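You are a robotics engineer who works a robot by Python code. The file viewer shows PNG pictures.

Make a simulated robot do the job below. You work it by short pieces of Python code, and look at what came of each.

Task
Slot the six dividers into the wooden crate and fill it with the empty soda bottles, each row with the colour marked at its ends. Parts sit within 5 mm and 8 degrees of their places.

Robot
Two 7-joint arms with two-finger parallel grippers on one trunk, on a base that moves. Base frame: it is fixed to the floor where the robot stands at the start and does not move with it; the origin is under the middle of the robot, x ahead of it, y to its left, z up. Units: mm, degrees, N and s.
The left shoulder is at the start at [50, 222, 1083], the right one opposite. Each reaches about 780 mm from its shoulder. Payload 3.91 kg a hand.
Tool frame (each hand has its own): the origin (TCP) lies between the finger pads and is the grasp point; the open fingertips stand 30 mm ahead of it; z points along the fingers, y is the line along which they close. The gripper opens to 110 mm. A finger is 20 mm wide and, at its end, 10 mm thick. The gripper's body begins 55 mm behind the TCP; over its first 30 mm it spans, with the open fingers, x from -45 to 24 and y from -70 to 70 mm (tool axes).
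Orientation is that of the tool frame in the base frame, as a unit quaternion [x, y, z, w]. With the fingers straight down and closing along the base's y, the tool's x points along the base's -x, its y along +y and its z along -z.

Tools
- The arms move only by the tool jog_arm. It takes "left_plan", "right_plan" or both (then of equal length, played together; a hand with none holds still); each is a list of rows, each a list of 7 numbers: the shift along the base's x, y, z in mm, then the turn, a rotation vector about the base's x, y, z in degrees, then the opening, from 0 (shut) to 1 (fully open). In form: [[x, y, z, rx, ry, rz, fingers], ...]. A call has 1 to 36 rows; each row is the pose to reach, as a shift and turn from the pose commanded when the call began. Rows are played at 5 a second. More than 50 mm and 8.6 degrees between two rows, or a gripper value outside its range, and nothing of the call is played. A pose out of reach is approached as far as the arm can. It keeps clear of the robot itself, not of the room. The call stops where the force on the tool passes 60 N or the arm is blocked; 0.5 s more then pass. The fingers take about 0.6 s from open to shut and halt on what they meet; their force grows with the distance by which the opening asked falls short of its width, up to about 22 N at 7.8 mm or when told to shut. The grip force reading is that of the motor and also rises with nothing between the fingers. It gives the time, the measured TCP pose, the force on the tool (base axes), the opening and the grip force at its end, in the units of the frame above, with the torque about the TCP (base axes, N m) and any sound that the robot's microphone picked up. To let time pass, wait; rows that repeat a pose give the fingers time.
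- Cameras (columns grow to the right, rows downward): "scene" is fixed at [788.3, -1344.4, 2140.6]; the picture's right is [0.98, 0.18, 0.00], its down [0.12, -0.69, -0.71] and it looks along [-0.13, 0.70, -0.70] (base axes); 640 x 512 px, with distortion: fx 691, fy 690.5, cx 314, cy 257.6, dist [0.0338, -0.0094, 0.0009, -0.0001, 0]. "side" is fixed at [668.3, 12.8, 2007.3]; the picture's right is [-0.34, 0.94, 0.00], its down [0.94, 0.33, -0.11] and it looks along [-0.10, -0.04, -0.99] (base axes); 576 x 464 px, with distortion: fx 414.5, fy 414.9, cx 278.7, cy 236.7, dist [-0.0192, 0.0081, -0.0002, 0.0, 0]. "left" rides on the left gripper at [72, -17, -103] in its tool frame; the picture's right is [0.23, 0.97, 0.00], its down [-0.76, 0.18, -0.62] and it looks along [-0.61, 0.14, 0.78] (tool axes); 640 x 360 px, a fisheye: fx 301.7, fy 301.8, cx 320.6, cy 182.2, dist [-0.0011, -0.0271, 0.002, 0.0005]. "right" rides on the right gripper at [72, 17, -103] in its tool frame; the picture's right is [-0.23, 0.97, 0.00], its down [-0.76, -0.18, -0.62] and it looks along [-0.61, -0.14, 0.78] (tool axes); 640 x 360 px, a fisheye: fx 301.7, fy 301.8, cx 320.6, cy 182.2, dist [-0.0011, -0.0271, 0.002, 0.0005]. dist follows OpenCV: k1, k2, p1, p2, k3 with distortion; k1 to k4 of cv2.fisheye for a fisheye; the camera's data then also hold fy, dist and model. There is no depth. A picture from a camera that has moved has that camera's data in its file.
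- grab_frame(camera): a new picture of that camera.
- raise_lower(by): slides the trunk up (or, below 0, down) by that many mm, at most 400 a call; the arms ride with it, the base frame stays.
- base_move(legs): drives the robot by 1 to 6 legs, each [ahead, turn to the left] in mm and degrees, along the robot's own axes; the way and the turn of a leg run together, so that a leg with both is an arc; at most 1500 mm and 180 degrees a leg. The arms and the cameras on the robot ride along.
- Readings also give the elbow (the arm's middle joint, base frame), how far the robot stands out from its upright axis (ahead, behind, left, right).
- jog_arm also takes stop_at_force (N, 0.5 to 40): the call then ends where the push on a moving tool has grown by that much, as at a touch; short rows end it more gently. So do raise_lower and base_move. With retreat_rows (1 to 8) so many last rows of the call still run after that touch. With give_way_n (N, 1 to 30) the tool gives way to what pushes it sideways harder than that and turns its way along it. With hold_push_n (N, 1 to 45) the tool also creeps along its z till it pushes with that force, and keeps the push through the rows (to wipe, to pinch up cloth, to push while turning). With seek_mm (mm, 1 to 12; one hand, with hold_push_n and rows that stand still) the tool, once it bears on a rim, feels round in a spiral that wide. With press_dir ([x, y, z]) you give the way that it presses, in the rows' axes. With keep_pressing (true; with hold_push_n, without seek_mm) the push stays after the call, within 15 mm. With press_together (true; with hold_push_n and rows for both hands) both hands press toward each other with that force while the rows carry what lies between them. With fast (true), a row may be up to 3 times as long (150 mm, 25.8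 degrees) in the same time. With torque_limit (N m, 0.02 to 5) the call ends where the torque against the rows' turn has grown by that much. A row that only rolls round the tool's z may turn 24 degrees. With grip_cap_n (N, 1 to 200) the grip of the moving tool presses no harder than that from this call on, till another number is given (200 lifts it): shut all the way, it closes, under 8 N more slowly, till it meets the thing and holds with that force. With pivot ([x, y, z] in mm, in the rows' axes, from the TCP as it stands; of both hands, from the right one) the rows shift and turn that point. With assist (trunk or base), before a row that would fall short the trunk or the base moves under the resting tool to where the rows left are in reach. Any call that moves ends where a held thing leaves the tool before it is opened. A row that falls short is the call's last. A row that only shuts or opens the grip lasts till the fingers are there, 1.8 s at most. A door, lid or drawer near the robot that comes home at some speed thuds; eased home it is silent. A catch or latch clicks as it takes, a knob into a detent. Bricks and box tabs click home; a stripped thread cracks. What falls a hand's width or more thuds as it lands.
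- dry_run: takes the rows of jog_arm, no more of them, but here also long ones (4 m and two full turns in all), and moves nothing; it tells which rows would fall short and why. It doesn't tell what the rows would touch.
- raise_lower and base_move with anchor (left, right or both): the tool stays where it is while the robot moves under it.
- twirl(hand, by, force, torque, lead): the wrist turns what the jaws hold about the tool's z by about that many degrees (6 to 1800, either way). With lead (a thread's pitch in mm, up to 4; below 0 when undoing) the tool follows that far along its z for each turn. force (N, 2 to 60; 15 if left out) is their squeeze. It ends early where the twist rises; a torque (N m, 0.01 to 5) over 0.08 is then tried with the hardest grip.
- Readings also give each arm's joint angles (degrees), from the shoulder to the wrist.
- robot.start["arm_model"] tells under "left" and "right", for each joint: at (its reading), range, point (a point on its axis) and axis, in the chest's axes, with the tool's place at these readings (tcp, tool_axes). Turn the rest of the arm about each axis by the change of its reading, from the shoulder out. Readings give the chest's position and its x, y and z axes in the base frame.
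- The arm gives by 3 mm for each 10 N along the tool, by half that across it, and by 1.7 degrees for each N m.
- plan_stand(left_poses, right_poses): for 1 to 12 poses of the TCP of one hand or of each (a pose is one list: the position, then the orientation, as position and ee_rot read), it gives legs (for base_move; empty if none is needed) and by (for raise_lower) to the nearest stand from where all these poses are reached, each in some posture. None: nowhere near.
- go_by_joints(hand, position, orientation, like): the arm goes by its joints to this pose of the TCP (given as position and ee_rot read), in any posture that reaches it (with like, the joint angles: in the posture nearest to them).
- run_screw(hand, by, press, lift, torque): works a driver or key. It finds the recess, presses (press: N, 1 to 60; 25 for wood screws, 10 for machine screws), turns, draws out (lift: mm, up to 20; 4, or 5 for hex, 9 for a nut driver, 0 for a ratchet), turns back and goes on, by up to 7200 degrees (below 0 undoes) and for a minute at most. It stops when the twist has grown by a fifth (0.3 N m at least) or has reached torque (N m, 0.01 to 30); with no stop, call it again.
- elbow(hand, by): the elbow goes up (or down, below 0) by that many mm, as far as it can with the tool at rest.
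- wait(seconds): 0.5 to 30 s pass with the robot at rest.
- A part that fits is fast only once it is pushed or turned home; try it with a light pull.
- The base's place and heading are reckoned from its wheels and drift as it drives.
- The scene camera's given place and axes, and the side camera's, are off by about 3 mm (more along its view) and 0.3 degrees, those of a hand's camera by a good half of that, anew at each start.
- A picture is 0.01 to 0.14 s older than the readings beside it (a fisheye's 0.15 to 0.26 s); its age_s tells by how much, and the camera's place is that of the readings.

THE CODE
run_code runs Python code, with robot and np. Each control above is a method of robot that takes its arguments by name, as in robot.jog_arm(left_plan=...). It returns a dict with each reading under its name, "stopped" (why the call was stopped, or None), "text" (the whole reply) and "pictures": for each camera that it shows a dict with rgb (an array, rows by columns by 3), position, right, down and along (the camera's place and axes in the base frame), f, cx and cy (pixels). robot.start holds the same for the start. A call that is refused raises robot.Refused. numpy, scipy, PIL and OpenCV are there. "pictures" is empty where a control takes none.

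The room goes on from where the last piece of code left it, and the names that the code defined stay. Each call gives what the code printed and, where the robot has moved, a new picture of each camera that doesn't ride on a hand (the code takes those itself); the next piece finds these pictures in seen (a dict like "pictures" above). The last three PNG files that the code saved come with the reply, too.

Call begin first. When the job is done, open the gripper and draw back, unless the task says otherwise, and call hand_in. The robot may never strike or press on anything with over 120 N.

Request:
begin()

```text
The code runs in /workdir/runs/start0.
time_s: 0.0
left_position: [474.4, 108.6, 1060.9]
left_ee_rot: [0.0, 1.0, 0.0, 0.002]
left_contact_force: [0.7, -0.5, -0.9]
left_ft_torque: [0.02, -0.03, 0.02]
left_finger_gap: 110.0
left_grasp_force: 0.0
left_joint angles: [108.2, 25.9, -84.8, 81.5, -75.3, 105.1, -121.7]
left_elbow: [311.3, 335.6, 1171.5]
right_position: [345.7, -208.5, 1041.6]
right_ee_rot: [-0.001, 1.0, 0.0, 0.0]
right_contact_force: [0.2, -0.3, -0.5]
right_ft_torque: [-0.02, 0.0, -0.01]
right_finger_gap: 110.1
right_grasp_force: 0.0
right_joint angles: [93.2, 52.2, -62.1, 119.1, -72.2, 115.2, -108.5]
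right_elbow: [243.7, -444.8, 1102.6]
trunk travel left (down, up): [-325.0, 157.0]
robot x, y, heading: [-2.7, -0.7, -0.1]
stands out: [521.0, 293.0, 399.0, 515.0]
chest position: [-0.6, 0.9, 1083.6]
chest axes: [[1.0, 0.0, 0.0], [0.0, 1.0, 0.0], [0.0, 0.0, 1.0]]
at 0 s; pictures: scene, side
```

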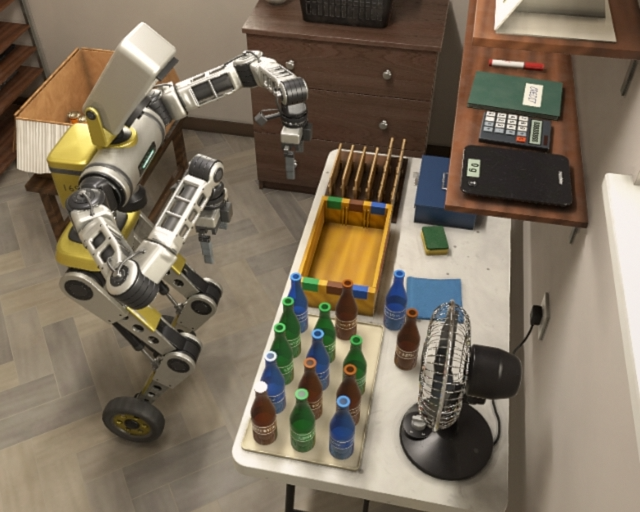

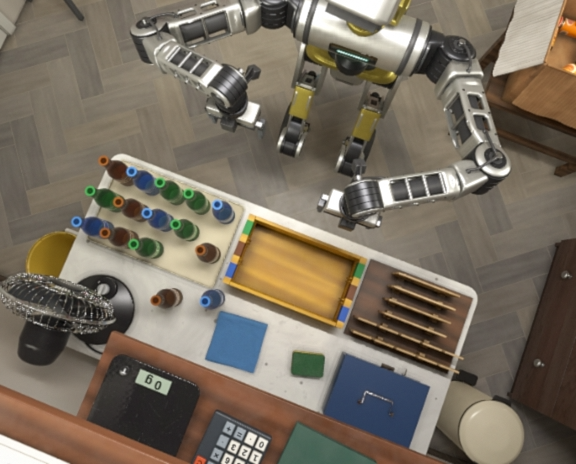

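```python
from PIL import Image
import cv2, json
print(robot.start.keys())
print(robot.start['arm_model'])
def save(p,name,scale=2,crop=None):
    im=Image.fromarray(p['rgb'] if isinstance(p,dict) else p)
    if crop: im=im.crop(crop)
    im=im.resize((int(im.width*scale),int(im.height*scale)),Image.BICUBIC)
    im.save(name)
P=robot.start['pictures']
for k,v in P.items(): print(k,{a:b for a,b in v.items() if a!='rgb'})
save(P['scene'],'a.png',4,(220,120,520,490))
save(P['side'],'b.png',3.5,(50,130,490,400))
r=robot.grab_frame(camera='left')
print(r['text']); print({a:b for a,b in r['pictures']['left'].items() if a!='rgb'})
save(r['pictures']['left'],'c.png',2)
```

```text
dict_keys(['stopped', 'text', 'time_s', 'left_position', 'left_ee_rot', 'left_contact_force', 'left_ft_torque', 'left_finger_gap', 'left_grasp_force', 'left_joint angles', 'left_elbow', 'right_position', 'right_ee_rot', 'right_contact_force', 'right_ft_torque', 'right_finger_gap', 'right_grasp_force', 'right_joint angles', 'right_elbow', 'trunk travel left (down, up)', 'robot x, y, heading', 'stands out', 'chest position', 'chest axes', 'pictures', 'arm_model'])
{'left': {'at': [108.2, 25.94, -84.83, 81.47, -75.35, 105.09, -121.74], 'range': [[-66.0, 170.0], [-23.0, 147.0], [-147.0, 147.0], [2.0, 144.0], [-164.0, 164.0], [-115.0, 115.0], [-172.0, 172.0]], 'point': [[50.0, 157.8, 0.0], [50.0, 222.2, 0.0], [126.3, 261.3, 25.1], [311.9, 334.5, 88.0], [374.5, 270.2, 117.0], [474.1, 109.4, 168.0], [474.1, 109.4, 113.0]], 'axis': [[0.0, -1.0, 0.0], [-0.3123, 0.0, 0.95], [-0.8543, -0.4374, -0.2809], [0.3485, -0.081, -0.9338], [-0.5082, 0.8208, -0.2608], [0.8501, 0.5266, 0.0008], [-0.0009, 0.0, 1.0]], 'slides': [False, False, False, False, False, False, False], 'tcp': [474.2, 109.4, -22.0], 'tool_axes': [[-1.0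, -0.0006, -0.0009], [-0.0006, 1.0, 0.0], [0.0009, 0.0, -1.0]]}, 'right': {'at': [93.25, 52.16, -62.15, 119.1, -72.21, 115.16, -108.54], 'range': [[-66.0, 170.0], [-23.0, 147.0], [-147.0, 147.0], [2.0, 144.0], [-164.0, 164.0], [-115.0, 115.0], [-172.0, 172.0]], 'point': [[50.0, -157.8, 0.0], [50.0, -222.2, 0.0], [104.7, -292.7, 3.1], [245.7, -446.4, 20.5], [289.5, -375.8, 65.2], [345.9, -207.8, 148.5], [345.9, -207.8, 93.5]], 'axis': [[0.0, -1.0, 0.0], [0.0567, 0.0, -0.9984], [0.6125, -0.7897, 0.0348], [-0.4184, -0.2866, 0.8618], [0.2881, 0.858, 0.4252], [-0.948, 0.3183, 0.0001], [-0.0001, 0.0, -1.0]], 'slides': [False, False, False, False, False, False, False], 'tcp': [345.9, -207.8, -41.5], 'tool_axes': [[-1.0, 0.0003, 0.0001], [0.0003, 1.0, 0.0], [-0.0001, 0.0, -1.0]]}}
scene {'position': array([  788.3, -1344.4,  2140.6]), 'right': array([0.9839, 0.1786, 0.    ]), 'down': array([ 0.1249, -0.6881, -0.7148]), 'along': array([-0.1277,  0.7033, -0.6993]), 'f': 691.0, 'cx': 314.0, 'cy': 257.6, 'fy': 690.5, 'dist': array([ 0.0338, -0.0094,  0.0009, -0.0001,  0.    ]), 'model': 'radial', 'age_s': 0.033}
right {'position': array([ 272.2, -192.4, 1143.8]), 'right': array([ 2.272e-01,  9.739e-01, -2.000e-04]), 'down': array([ 0.7624, -0.1777,  0.6223]), 'along': array([ 0.6059, -0.1414, -0.7828]), 'f': 301.7, 'cx': 320.6, 'cy': 182.2, 'fy': 301.8, 'dist': array([-0.0011, -0.0271,  0.002 ,  0.0005]), 'model': 'fisheye', 'age_s': 0.189}
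left {'position': array([ 402.4,   93.4, 1163.4]), 'right': array([-0.2275,  0.9738, -0.001 ]), 'down': array([0.7601, 0.1783, 0.6249]), 'along': array([ 0.6087,  0.1415, -0.7807]), 'f': 301.7, 'cx': 320.6, 'cy': 182.2, 'fy': 301.8, 'dist': array([-0.0011, -0.0271,  0.002 ,  0.0005]), 'model': 'fisheye', 'age_s': 0.195}
side {'position': array([ 668.3,   12.8, 2007.3]), 'right': array([-0.3351,  0.9422,  0.    ]), 'down': array([ 0.9369,  0.3332, -0.1058]), 'along': array([-0.0997, -0.0355, -0.9944]), 'f': 414.5, 'cx': 278.7, 'cy': 236.7, 'fy': 414.9, 'dist': array([-0.0192,  0.0081, -0.0002,  0.    ,  0.    ]), 'model': 'radial', 'age_s': 0.023}
taken
{'position': array([ 402.4,   93.4, 1163.4]), 'right': array([-0.2275,  0.9738, -0.001 ]), 'down': array([0.7601, 0.1783, 0.6249]), 'along': array([ 0.6087,  0.1415, -0.7807]), 'f': 301.7, 'cx': 320.6, 'cy': 182.2, 'fy': 301.8, 'dist': array([-0.0011, -0.0271,  0.002 ,  0.0005]), 'model': 'fisheye', 'age_s': 0.195}
at 0 s; pictures: a.png, b.png, c.png
```

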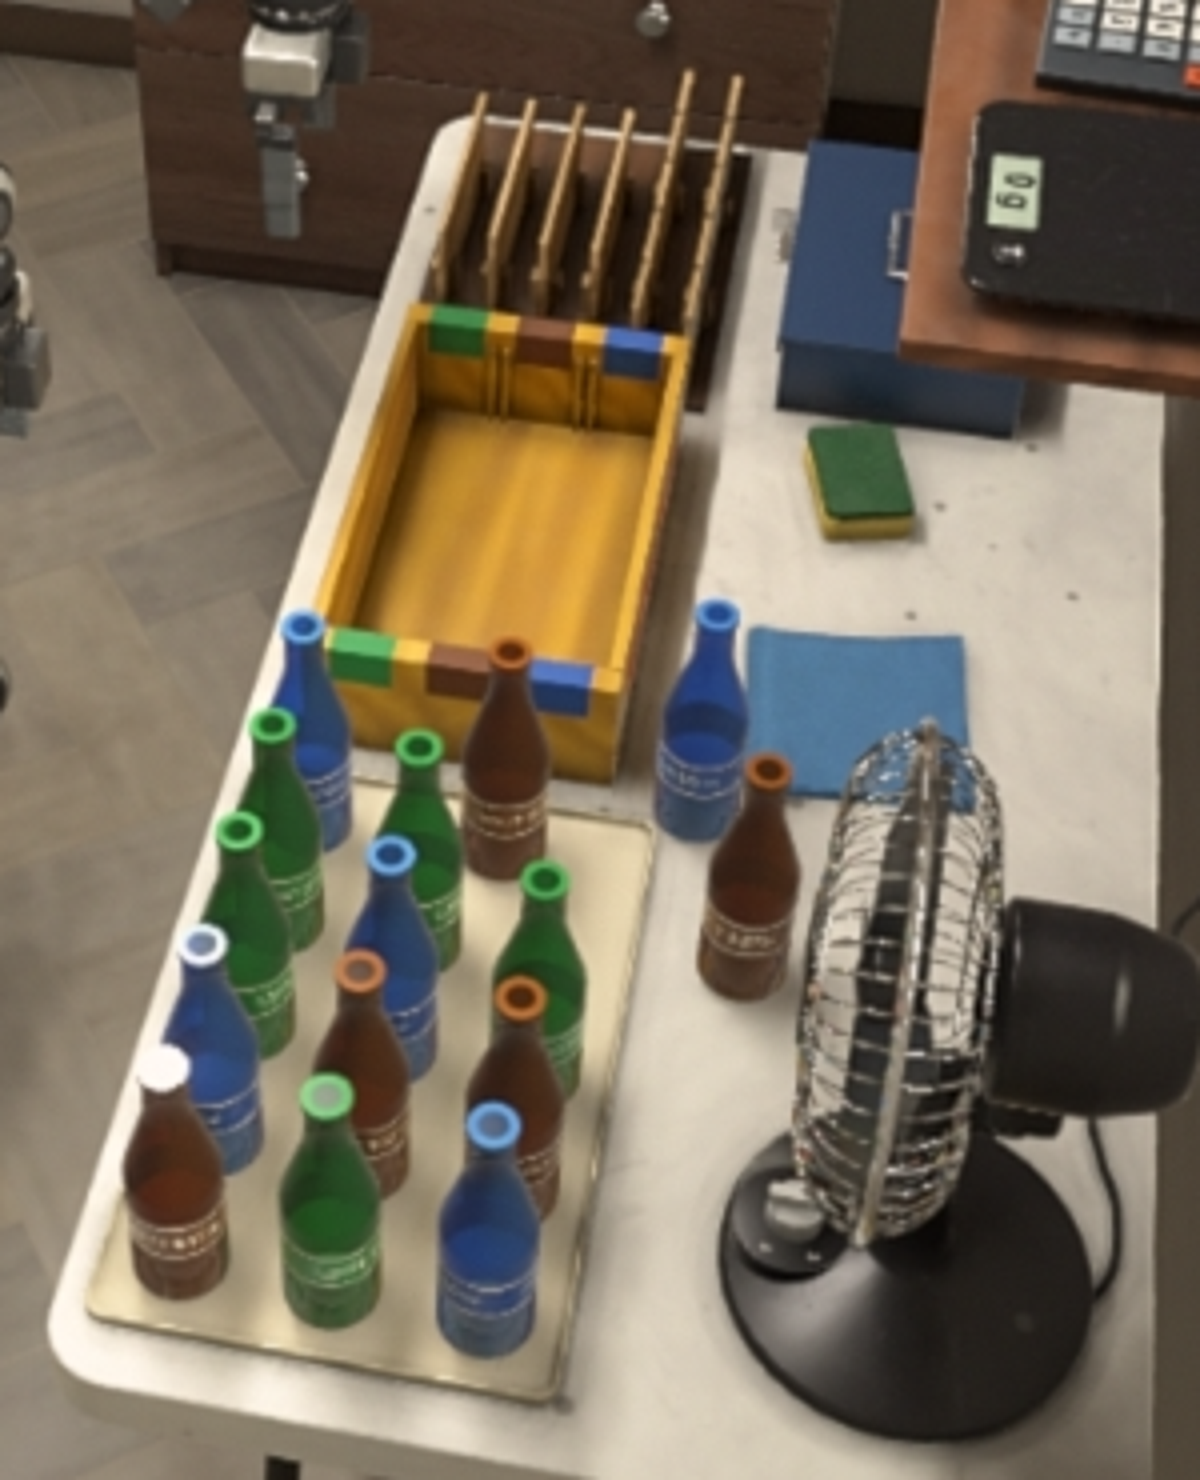

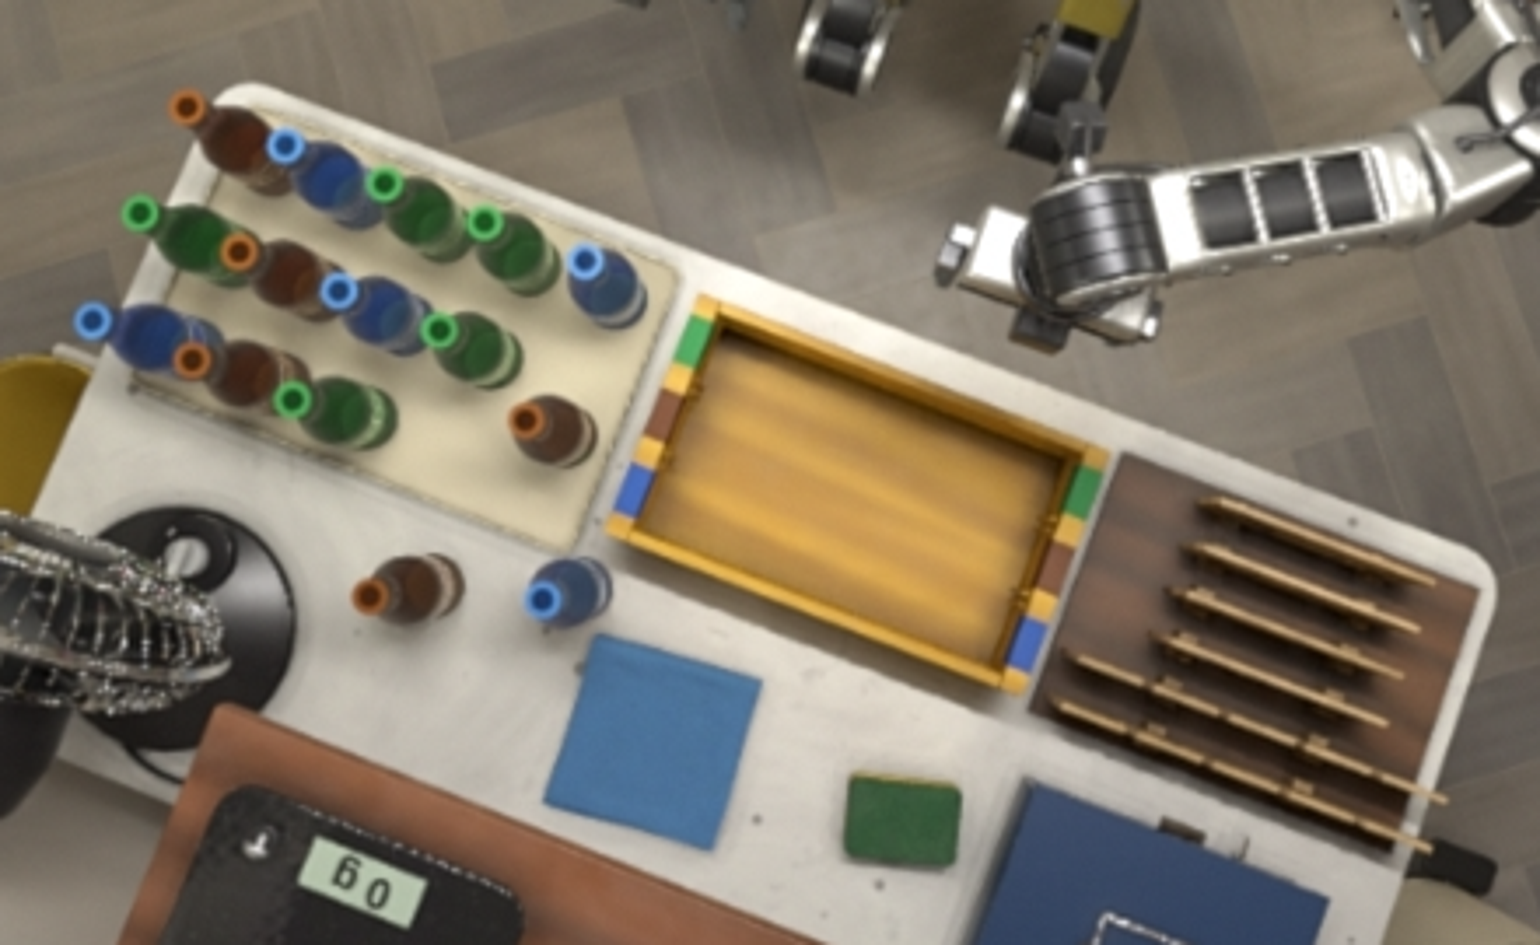

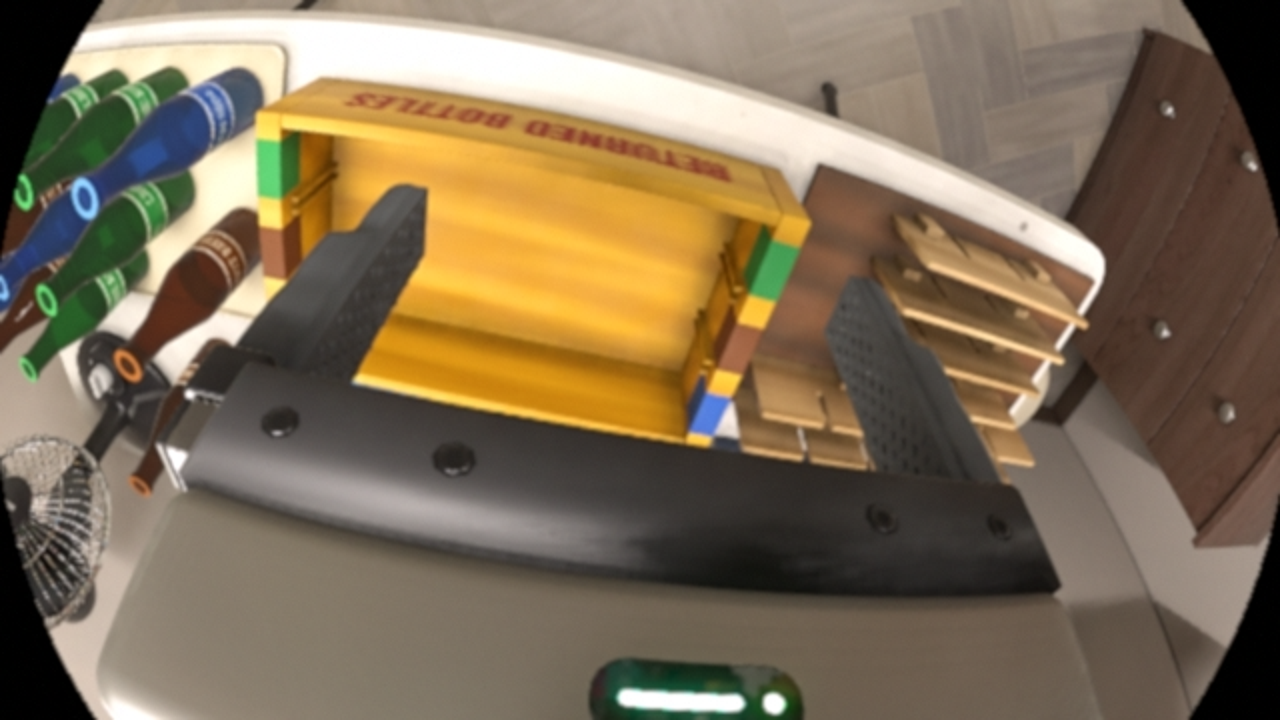

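```python
from scipy.spatial.transform import Rotation as Rot
from scipy.optimize import least_squares
np.set_printoptions(precision=1,suppress=True,linewidth=160)
def Kof(p): return np.array([[p['f'],0,p['cx']],[0,p.get('fy',p['f']),p['cy']],[0,0,1.]])
def Rof(p):
    M=np.array([p['right'],p['down'],p['along']],float)
    u,s,vt=np.linalg.svd(M); return u@vt
def ray(p,uv):
    uv=np.array(uv,float).reshape(-1,1,2)
    if p['model']=='fisheye':
        x=(uv[:,0,0]-p['cx'])/p['f']; y=(uv[:,0,1]-p['cy'])/p['fy']
        td=np.hypot(x,y); k=p['dist']; t=td.copy()
        for i in range(20):
            f=t*(1+k[0]*t**2+k[1]*t**4+k[2]*t**6+k[3]*t**8)-td
            df=1+3*k[0]*t**2+5*k[1]*t**4+7*k[2]*t**6+9*k[3]*t**8
            t=t-f/df
        s=np.sin(t)/np.maximum(td,1e-9)
        d=np.stack([x*s,y*s,np.cos(t)],1)
    else:
        n=cv2.undistortPoints(uv,Kof(p),np.array(p['dist'],float))[:,0]
        d=np.c_[n,np.ones(len(n))]
    d=d@Rof(p); d/=np.linalg.norm(d,axis=1)[:,None]
    return d if len(d)>1 else d[0]
def proj(p,X):
    X=np.array(X,float).reshape(-1,3)
    c=(X-p['position'])@Rof(p).T
    if p['model']=='fisheye':
        r=np.hypot(c[:,0],c[:,1]); t=np.arctan2(r,c[:,2]); k=p['dist']
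        td=t*(1+k[0]*t**2+k[1]*t**4+k[2]*t**6+k[3]*t**8)
        s=td/np.maximum(r,1e-9)
        uv=np.stack([c[:,0]*s*p['f']+p['cx'],c[:,1]*s*p['fy']+p['cy']],1)
    else:
        uv=cv2.projectPoints(c,np.zeros(3),np.zeros(3),Kof(p),np.array(p['dist'],float))[0][:,0]
    return uv if len(uv)>1 else uv[0]
def onz(p,uv,z):
    d=ray(p,uv); o=p['position']
    if d.ndim==1: return o+d*(z-o[2])/d[2]
    return o+d*((z-o[2])/d[:,2])[:,None]
def tri(obs):
    A=np.zeros((3,3));b=np.zeros(3)
    for p,uv in obs:
        d=ray(p,uv);M=np.eye(3)-np.outer(d,d);A+=M;b+=M@p['position']
    X=np.linalg.solve(A,b)
    return X,[round(float(np.linalg.norm(proj(p,X)-uv)),1) for p,uv in obs]
S0=P['scene'];D0=P['side'];L0=r['pictures']['left']
sc=lambda u,v:((u+.5)/4-.5+220,(v+.5)/4-.5+120)
sd=lambda u,v:((u+.5)/3.5-.5+50,(v+.5)/3.5-.5+130)
B=[('brown',(165,1066),(187,106)),('blue',(203,943),(285,146)),('green',(239,829),(384,184)),('green',(271,724),(484,221)),('blue',(302,627),(585,261)),
('green',(326,1096),(141,213)),('brown',(360,970),(238,251)),('blue',(391,854),(339,290)),('green',(419,748),(439,329)),('brown',(510,652),(526,420)),
('blue',(493,1125),(92,320)),('brown',(520,997),(192,360)),('green',(545,879),(292,399)),('brown',(768,770),(370,596)),('blue',(717,612),(542,599))]
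bott=[]
for c,a,b in B:
    X,e=tri([(S0,sc(*a)),(D0,sd(*b))]);print(c,X,e);bott.append((c,X))
for n,a,b in [('crate far-left near',(412,307),(1110,452)),('crate left far',(688,338),(1022,694)),('crate right far',(621,675),(607,532)),('long2 end',(737,77),(1430,849)),('long1 end',(689,71),(1447,800)),('s1',(483,94),(1435,582)),('s2',(531,100),(1419,629)),('s3',(580,106),(1403,676)),('s4',(629,111),(1388,723)),('cloth',(749,628),(762,680)),('cloth',(963,636),(713,850)),('shelf',(902,340),(218,704))]:
    print(n,*tri([(S0,sc(*a)),(D0,sd(*b))]))
```

```text
brown [ 526.4 -532.9  938.7] [0.9, 0.7]
blue [ 529.2 -451.2  938.5] [0.3, 0.3]
green [ 531.4 -369.7  939. ] [0.3, 0.2]
green [ 532.6 -288.5  938.9] [0.3, 0.3]
blue [ 535.1 -206.7  937.6] [0.1, 0.1]
green [ 613.4 -535.4  937.3] [0.4, 0.3]
brown [ 616.1 -454.4  939.2] [0.5, 0.4]
blue [ 618.3 -372.1  938.7] [0.5, 0.4]
green [ 620.5 -291.1  938.3] [0.5, 0.4]
brown [ 661.7 -205.9  938.6] [0.3, 0.2]
blue [ 701.1 -538.4  938.7] [0.5, 0.4]
brown [ 703.6 -456.3  938.7] [0.3, 0.3]
green [ 705.7 -374.9  939.3] [0.4, 0.3]
brown [ 821.1 -268.9  935. ] [0.3, 0.3]
blue [ 780.5 -148.9  937.2] [0.3, 0.3]
crate far-left near [527.9 226.6 837.3] [0.4, 0.4]
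crate left far [733.1 220.2 843.1] [0.4, 0.4]
crate right far [ 724.  -131.6  852.2] [0.7, 0.7]
long2 end [739.5 562.5 839. ] [0.2, 0.3]
long1 end [699.6 564.2 838.8] [0.4, 0.5]
s1 [538.8 505.9 836.5] [0.2, 0.2]
s2 [578.5 504.7 836.3] [0.1, 0.2]
s3 [618.3 503.6 836.2] [0.2, 0.2]
s4 [657.8 503.1 836.6] [0.3, 0.4]
cloth [801.8  23.9 751.4] [0.6, 0.6]
cloth [947.   32.5 761.3] [0.9, 0.9]
shelf [ 856.2 -242.9 1241.6] [0.4, 0.4]
at 0 s; pictures: none, as the robot has not moved
```

```python
print('knee',tri([(S0,(194,352)),(D0,(290,154))]),tri([(S0,(220,295)),(D0,(352,172))]))
print('table corners',onz(D0,sd(240,82),757),onz(D0,sd(1495,570),757),onz(S0,sc(50,1330),757),onz(S0,sc(440,130),757))
print('leg',onz(S0,(290,510),0),onz(S0,(290,485),0), onz(L0,(414,45),0))
q=[0,1,0,0]; q90=list((Rot.from_euler('z',90,degrees=True)*Rot.from_quat(q)).as_quat())
print(robot.plan_stand(left_poses=[[740,405,830]+q90,[740,405,960]+q90,[540,405,830]+q90,[660,48,830]+q90,[626,-50,830]+q],right_poses=[[701,-538,920]+q,[701,-538,1120]+q,[526,-533,920]+q,[690,180,930]+q,[690,180,1050]+q,[821,-269,920]+q])['text'])
save(S0,'a.png',3,(40,0,340,470))
save(D0,'b.png',3,(120,0,520,260))
```

```text
knee (array([ 190.2, -110.1,  440. ]), [0.6, 0.5]) (array([188.9, 140.4, 435.9]), [3.2, 2.8])
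table corners [ 464.  -589.7  757. ] [502.3 585.2 757. ] [ 467.3 -592.4  757. ] [496.4 560.2 757. ]
leg [ 528.9 -347.     0. ] [ 511.5 -263.3    0. ] [554.2 504.2   0. ]
legs: None
by: None
at 0 s; pictures: scene, side, a.png, b.png
```

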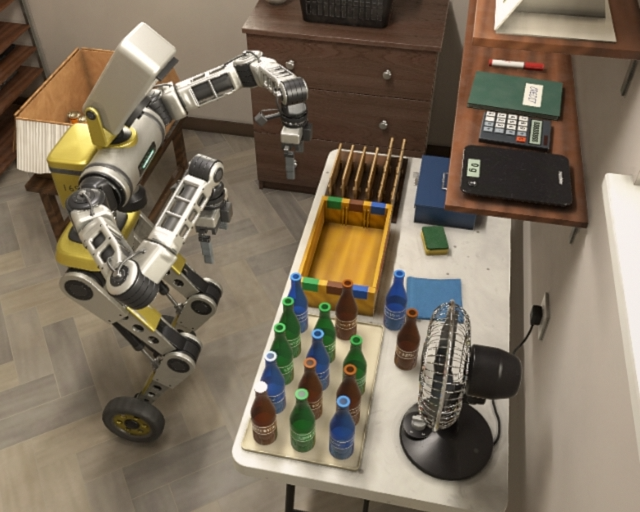

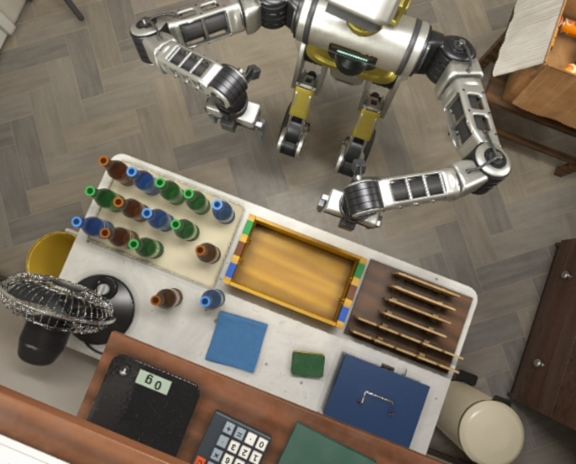

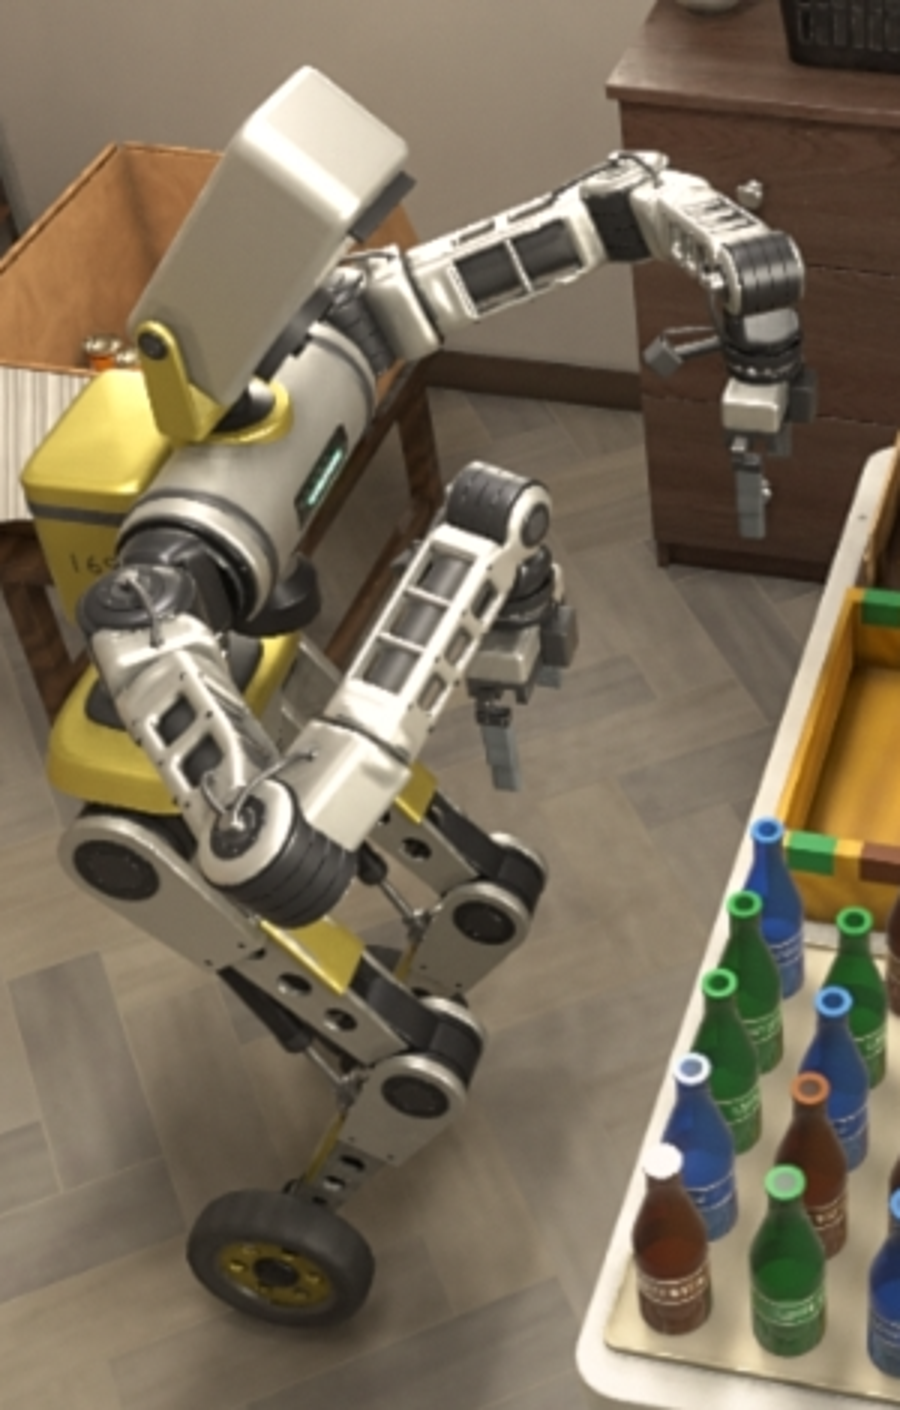

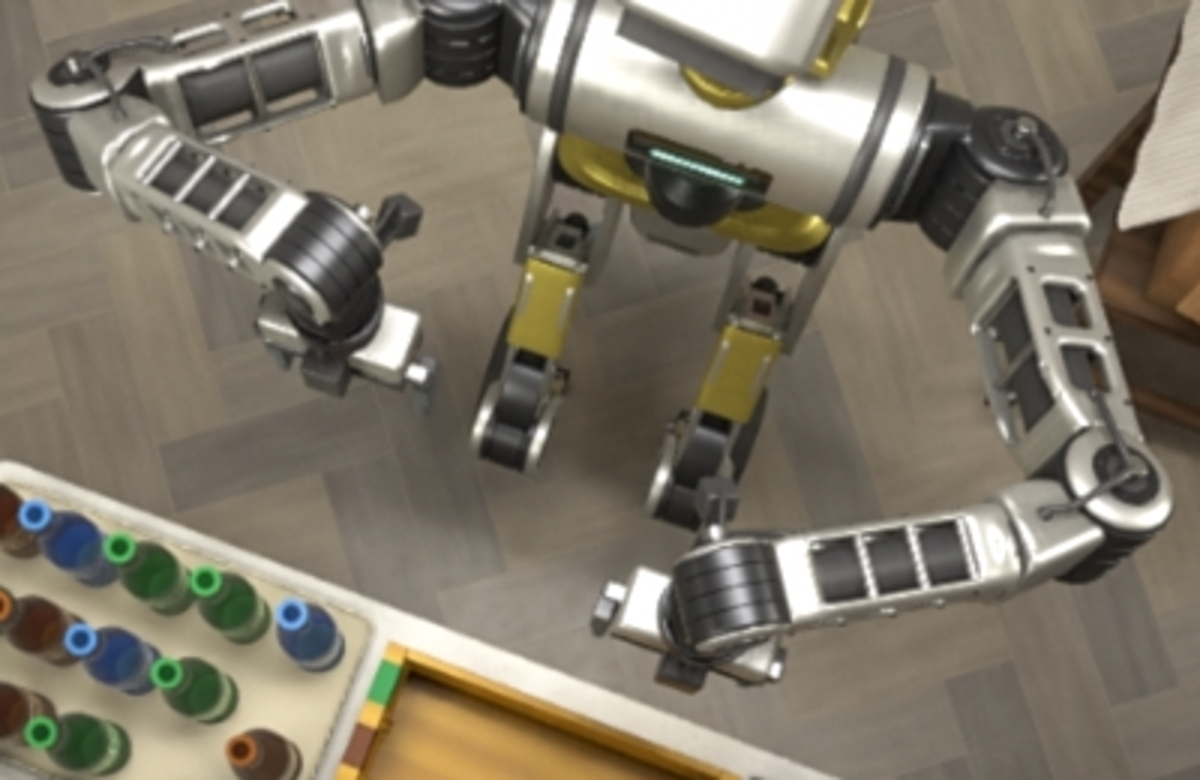

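```python
r=robot.base_move(legs=[[120,19],[120,-19]])
print(r['text'])
ST={'r':r}
```

```text
time_s: 2.7
left_position: [706.7, 151.8, 1061.0]
left_ee_rot: [-0.003, 1.0, 0.001, 0.0]
left_contact_force: [0.1, -0.3, 0.1]
left_ft_torque: [0.01, 0.01, -0.03]
left_finger_gap: 110.0
left_grasp_force: 0.0
left_joint angles: [108.2, 25.9, -84.8, 81.4, -75.4, 105.1, -121.8]
left_elbow: [540.8, 376.8, 1171.1]
right_position: [580.0, -166.3, 1041.6]
right_ee_rot: [-0.003, 1.0, 0.0, 0.0]
right_contact_force: [-0.1, 0.2, -0.3]
right_ft_torque: [0.0, 0.01, -0.01]
right_finger_gap: 110.1
right_grasp_force: 0.0
right_joint angles: [93.2, 52.1, -62.1, 119.1, -72.2, 115.2, -108.5]
right_elbow: [479.4, -405.5, 1102.4]
trunk travel left (down, up): [-325.0, 157.0]
robot x, y, heading: [229.0, 37.4, 0.3]
stands out: [521.0, 293.0, 399.0, 515.0]
chest position: [231.6, 37.8, 1082.9]
chest axes: [[1.0, 0.0056, -0.0001], [-0.0056, 1.0, 0.0002], [0.0001, -0.0002, 1.0]]
at 3 s; pictures: scene, side
```

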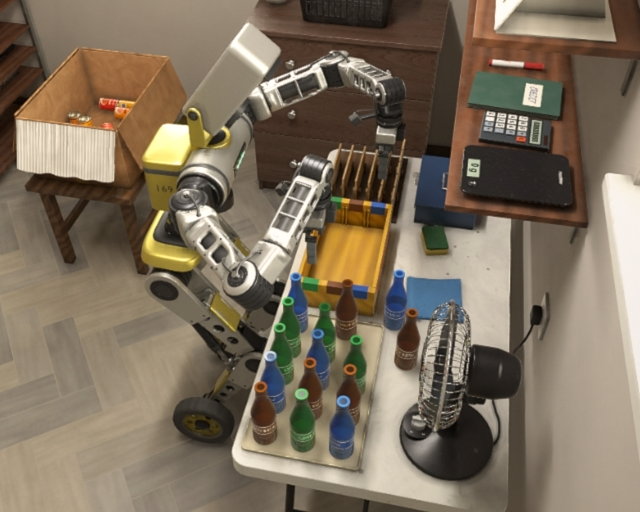

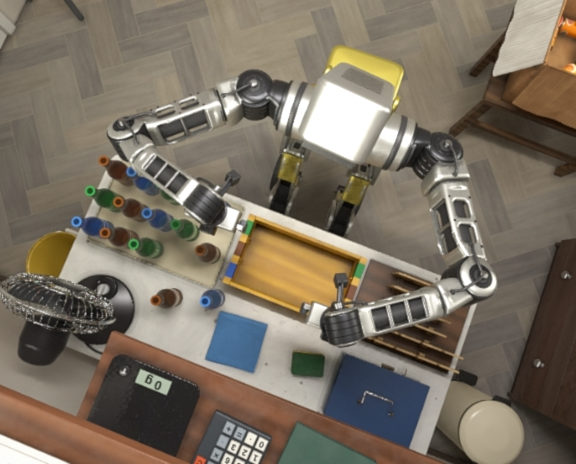

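```python
def upd(r):
    if 'left_position' in r: ST['r']=r
    return r
def pos(h): return np.array(ST['r'][h+'_position'],float)
def rot(h): return Rot.from_quat(ST['r'][h+'_ee_rot'])
GR={'left':1.0,'right':1.0}
RD=Rot.from_quat([0,1,0,0])
def ori(yaw=0,pitch=0,roll=0):
    # yaw about base z ; pitch about the (yawed) y ; roll about yawed x
    return Rot.from_euler('z',yaw,degrees=True)*Rot.from_euler('y',pitch,degrees=True)*Rot.from_euler('x',roll,degrees=True)*RD
def rows(h,wps,step=35,astep=7.5,ease=True):
    p0=pos(h);R0=rot(h);p=p0.copy();R=R0;out=[]
    for w in wps:
        p1=np.array(w[0],float) if w[0] is not None else p
        R1=w[1] if len(w)>1 and w[1] is not None else R
        g=w[2] if len(w)>2 and w[2] is not None else GR[h]
        st=w[3] if len(w)>3 else step
        dv=(R1*R.inv()).as_rotvec()
        n=int(max(1,np.ceil(np.linalg.norm(p1-p)/st),np.ceil(np.degrees(np.linalg.norm(dv))/astep)))
        for i in range(1,n+1):
            t=i/n
            Ri=Rot.from_rotvec(dv*t)*R
            out.append([float(v) for v in list(p+(p1-p)*t-p0)+list(np.degrees((Ri*R0.inv()).as_rotvec()))+[g]])
        p=p1;R=R1
    return out
def brief(h,r=None):
    r=r or ST['r']
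    e=(rot(h)*RD.inv()).as_euler('ZYX',degrees=True)
    print(h,'t',r['time_s'],'pos',pos(h),'ypr',e.round(1),'F',r[h+'_contact_force'],'T',r[h+'_ft_torque'],'gap',r[h+'_finger_gap'],r[h+'_grasp_force'],'elb',r[h+'_elbow'],'J',r[h+'_joint angles'],'chest',r['chest position'],'STOP' if r['stopped'] else '',r['stopped'] or '')
    known=['time_s','left_','right_','trunk travel','robot x','stands out','chest']
    for l in r['text'].split('\n'):
        if not any(l.startswith(k) for k in known): print('   >>',l)
def mv(h,wps,step=35,astep=7.5,quiet=False,**kw):
    pl=rows(h,wps,step,astep)
    r=upd(robot.jog_arm(**{h+'_plan':pl},**kw))
    GR[h]=pl[-1][6]
    if not quiet or r['stopped']: brief(h)
    return r
def go(h,p=None,R=None,g=None,step=35,**kw): return mv(h,[(p,R,g)],step,**kw)
def dry(h,wps):
    r=robot.dry_run(**{h+'_plan':rows(h,wps,50,8.5)}); print(r['text']); return r
def grab(c,settle=0):
    if settle: upd(robot.wait(seconds=settle))
    r=robot.grab_frame(camera=c); p=r['pictures'][c]
    if c in('left','right'): p['tcp']=pos(c);p['R']=rot(c)
    return p
print(dry('left',[((600,60,1000),ori(0))])['text'])
go('left',(600,60,1000),ori(0))
L1=grab('left',0.5);save(L1,'a.png',2)
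go('left',(600,400,1000),ori(0))
L2=grab('left',0.5);save(L2,'b.png',2)
```

```text
every row is in reach
every row is in reach
left t 4.3 pos [ 600.5   59.5 1001.5] ypr [ 0.3 -0.1  0.1] F [0.1, 0.4, 0.5] T [-0.05, 0.02, 0.0] gap 110.0 0.1 elb [556.5, 344.4, 1170.9] J [107.2, 19.4, -88.4, 103.8, -72.6, 93.2, -95.0] chest [231.2, 39.7, 1084.8]  
   >> left joints allow a turn about the tool's z of: [80.0, -310.0]
left t 7.2 pos [599.4 399.8 999.5] ypr [-0.1 -0.1  0. ] F [1.1, 1.1, 0.3] T [0.04, 0.01, 0.02] gap 110.0 0.1 elb [367.0, 546.5, 1107.1] J [106.7, 76.7, -88.0, 111.7, -79.5, 105.3, -144.0] chest [232.6, 39.2, 1083.0]  
   >> left joints allow a turn about the tool's z of: [20.0, -310.0]
at 8 s; pictures: scene, side, a.png, b.png
```

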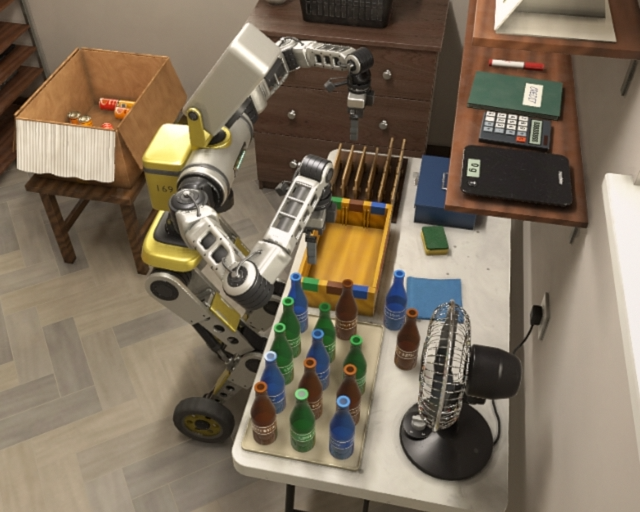

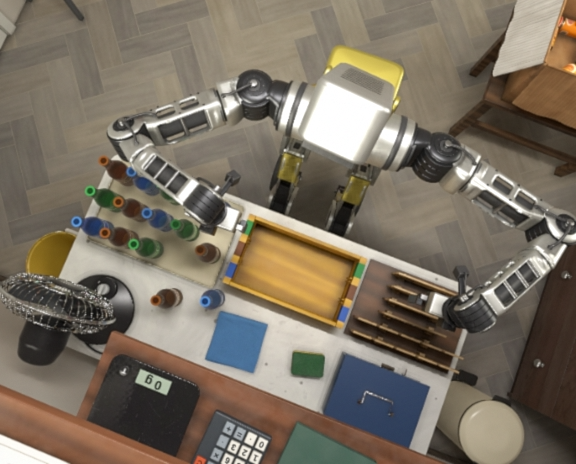

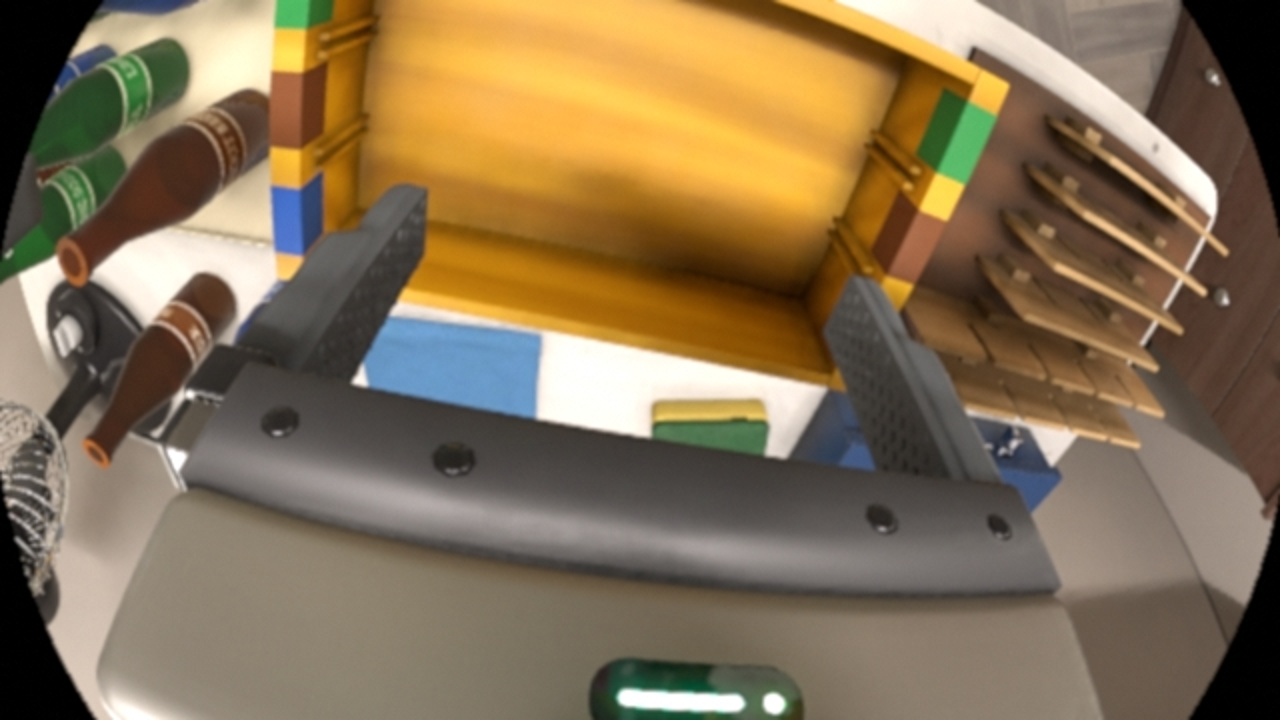

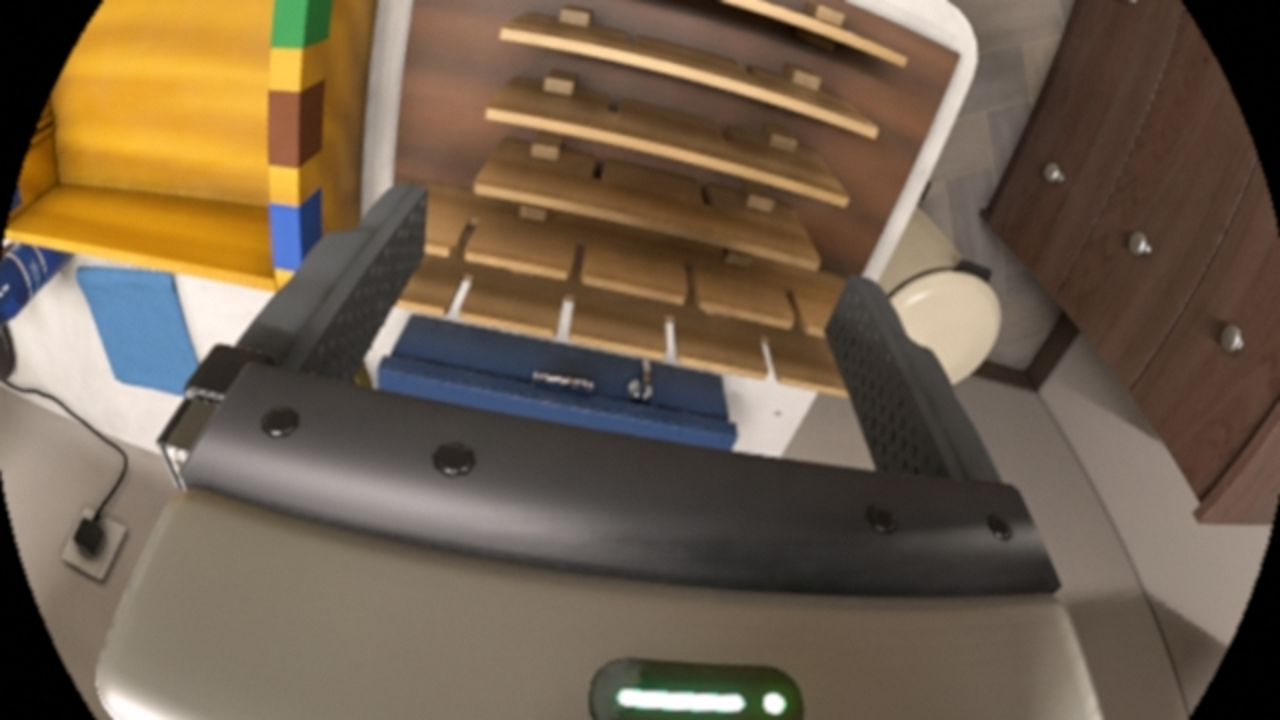

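```python
dry('left',[((640,330,960),ori(90))])
go('left',(640,330,960),ori(90))
L3=grab('left',0.5);save(L3,'a.png',2)
go('left',(640,170,930),ori(90))
L4=grab('left',0.5);save(L4,'b.png',2)
go('left',(640,60,930),ori(90))
L5=grab('left',0.5);save(L5,'c.png',2)
```

```text
every row is in reach
left t 10.7 pos [639.8 330.1 958.9] ypr [90.3  0.2 -0.2] F [0.5, 0.4, 0.6] T [0.03, -0.01, 0.04] gap 110.0 0.2 elb [425.0, 522.9, 1119.0] J [101.7, 64.2, -92.7, 109.8, -82.5, 95.4, -44.4] chest [232.9, 38.9, 1088.0]  
   >> left joints allow a turn about the tool's z of: [120.0, -210.0]
left t 12.7 pos [641.8 172.5 931.1] ypr [90.1 -0.2 -0.2] F [-0.3, 1.0, 0.2] T [-0.02, 0.0, -0.01] gap 110.0 0.0 elb [524.9, 433.9, 1120.5] J [98.1, 38.9, -93.6, 109.2, -83.8, 89.3, -20.2] chest [232.8, 39.1, 1088.4]  
   >> left joints allow a turn about the tool's z of: [150.0, -190.0]
left t 14.4 pos [638.2  60.6 926.8] ypr [90.3 -0.1 -0.1] F [0.6, 0.9, 0.7] T [-0.01, 0.01, 0.01] gap 110.0 0.0 elb [567.8, 339.0, 1122.4] J [96.8, 18.5, -92.5, 98.9, -83.8, 88.9, -10.0] chest [232.9, 39.1, 1088.4]  
   >> left joints allow a turn about the tool's z of: [160.0, -180.0]
at 15 s; pictures: scene, side, a.png, b.png, c.png
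```

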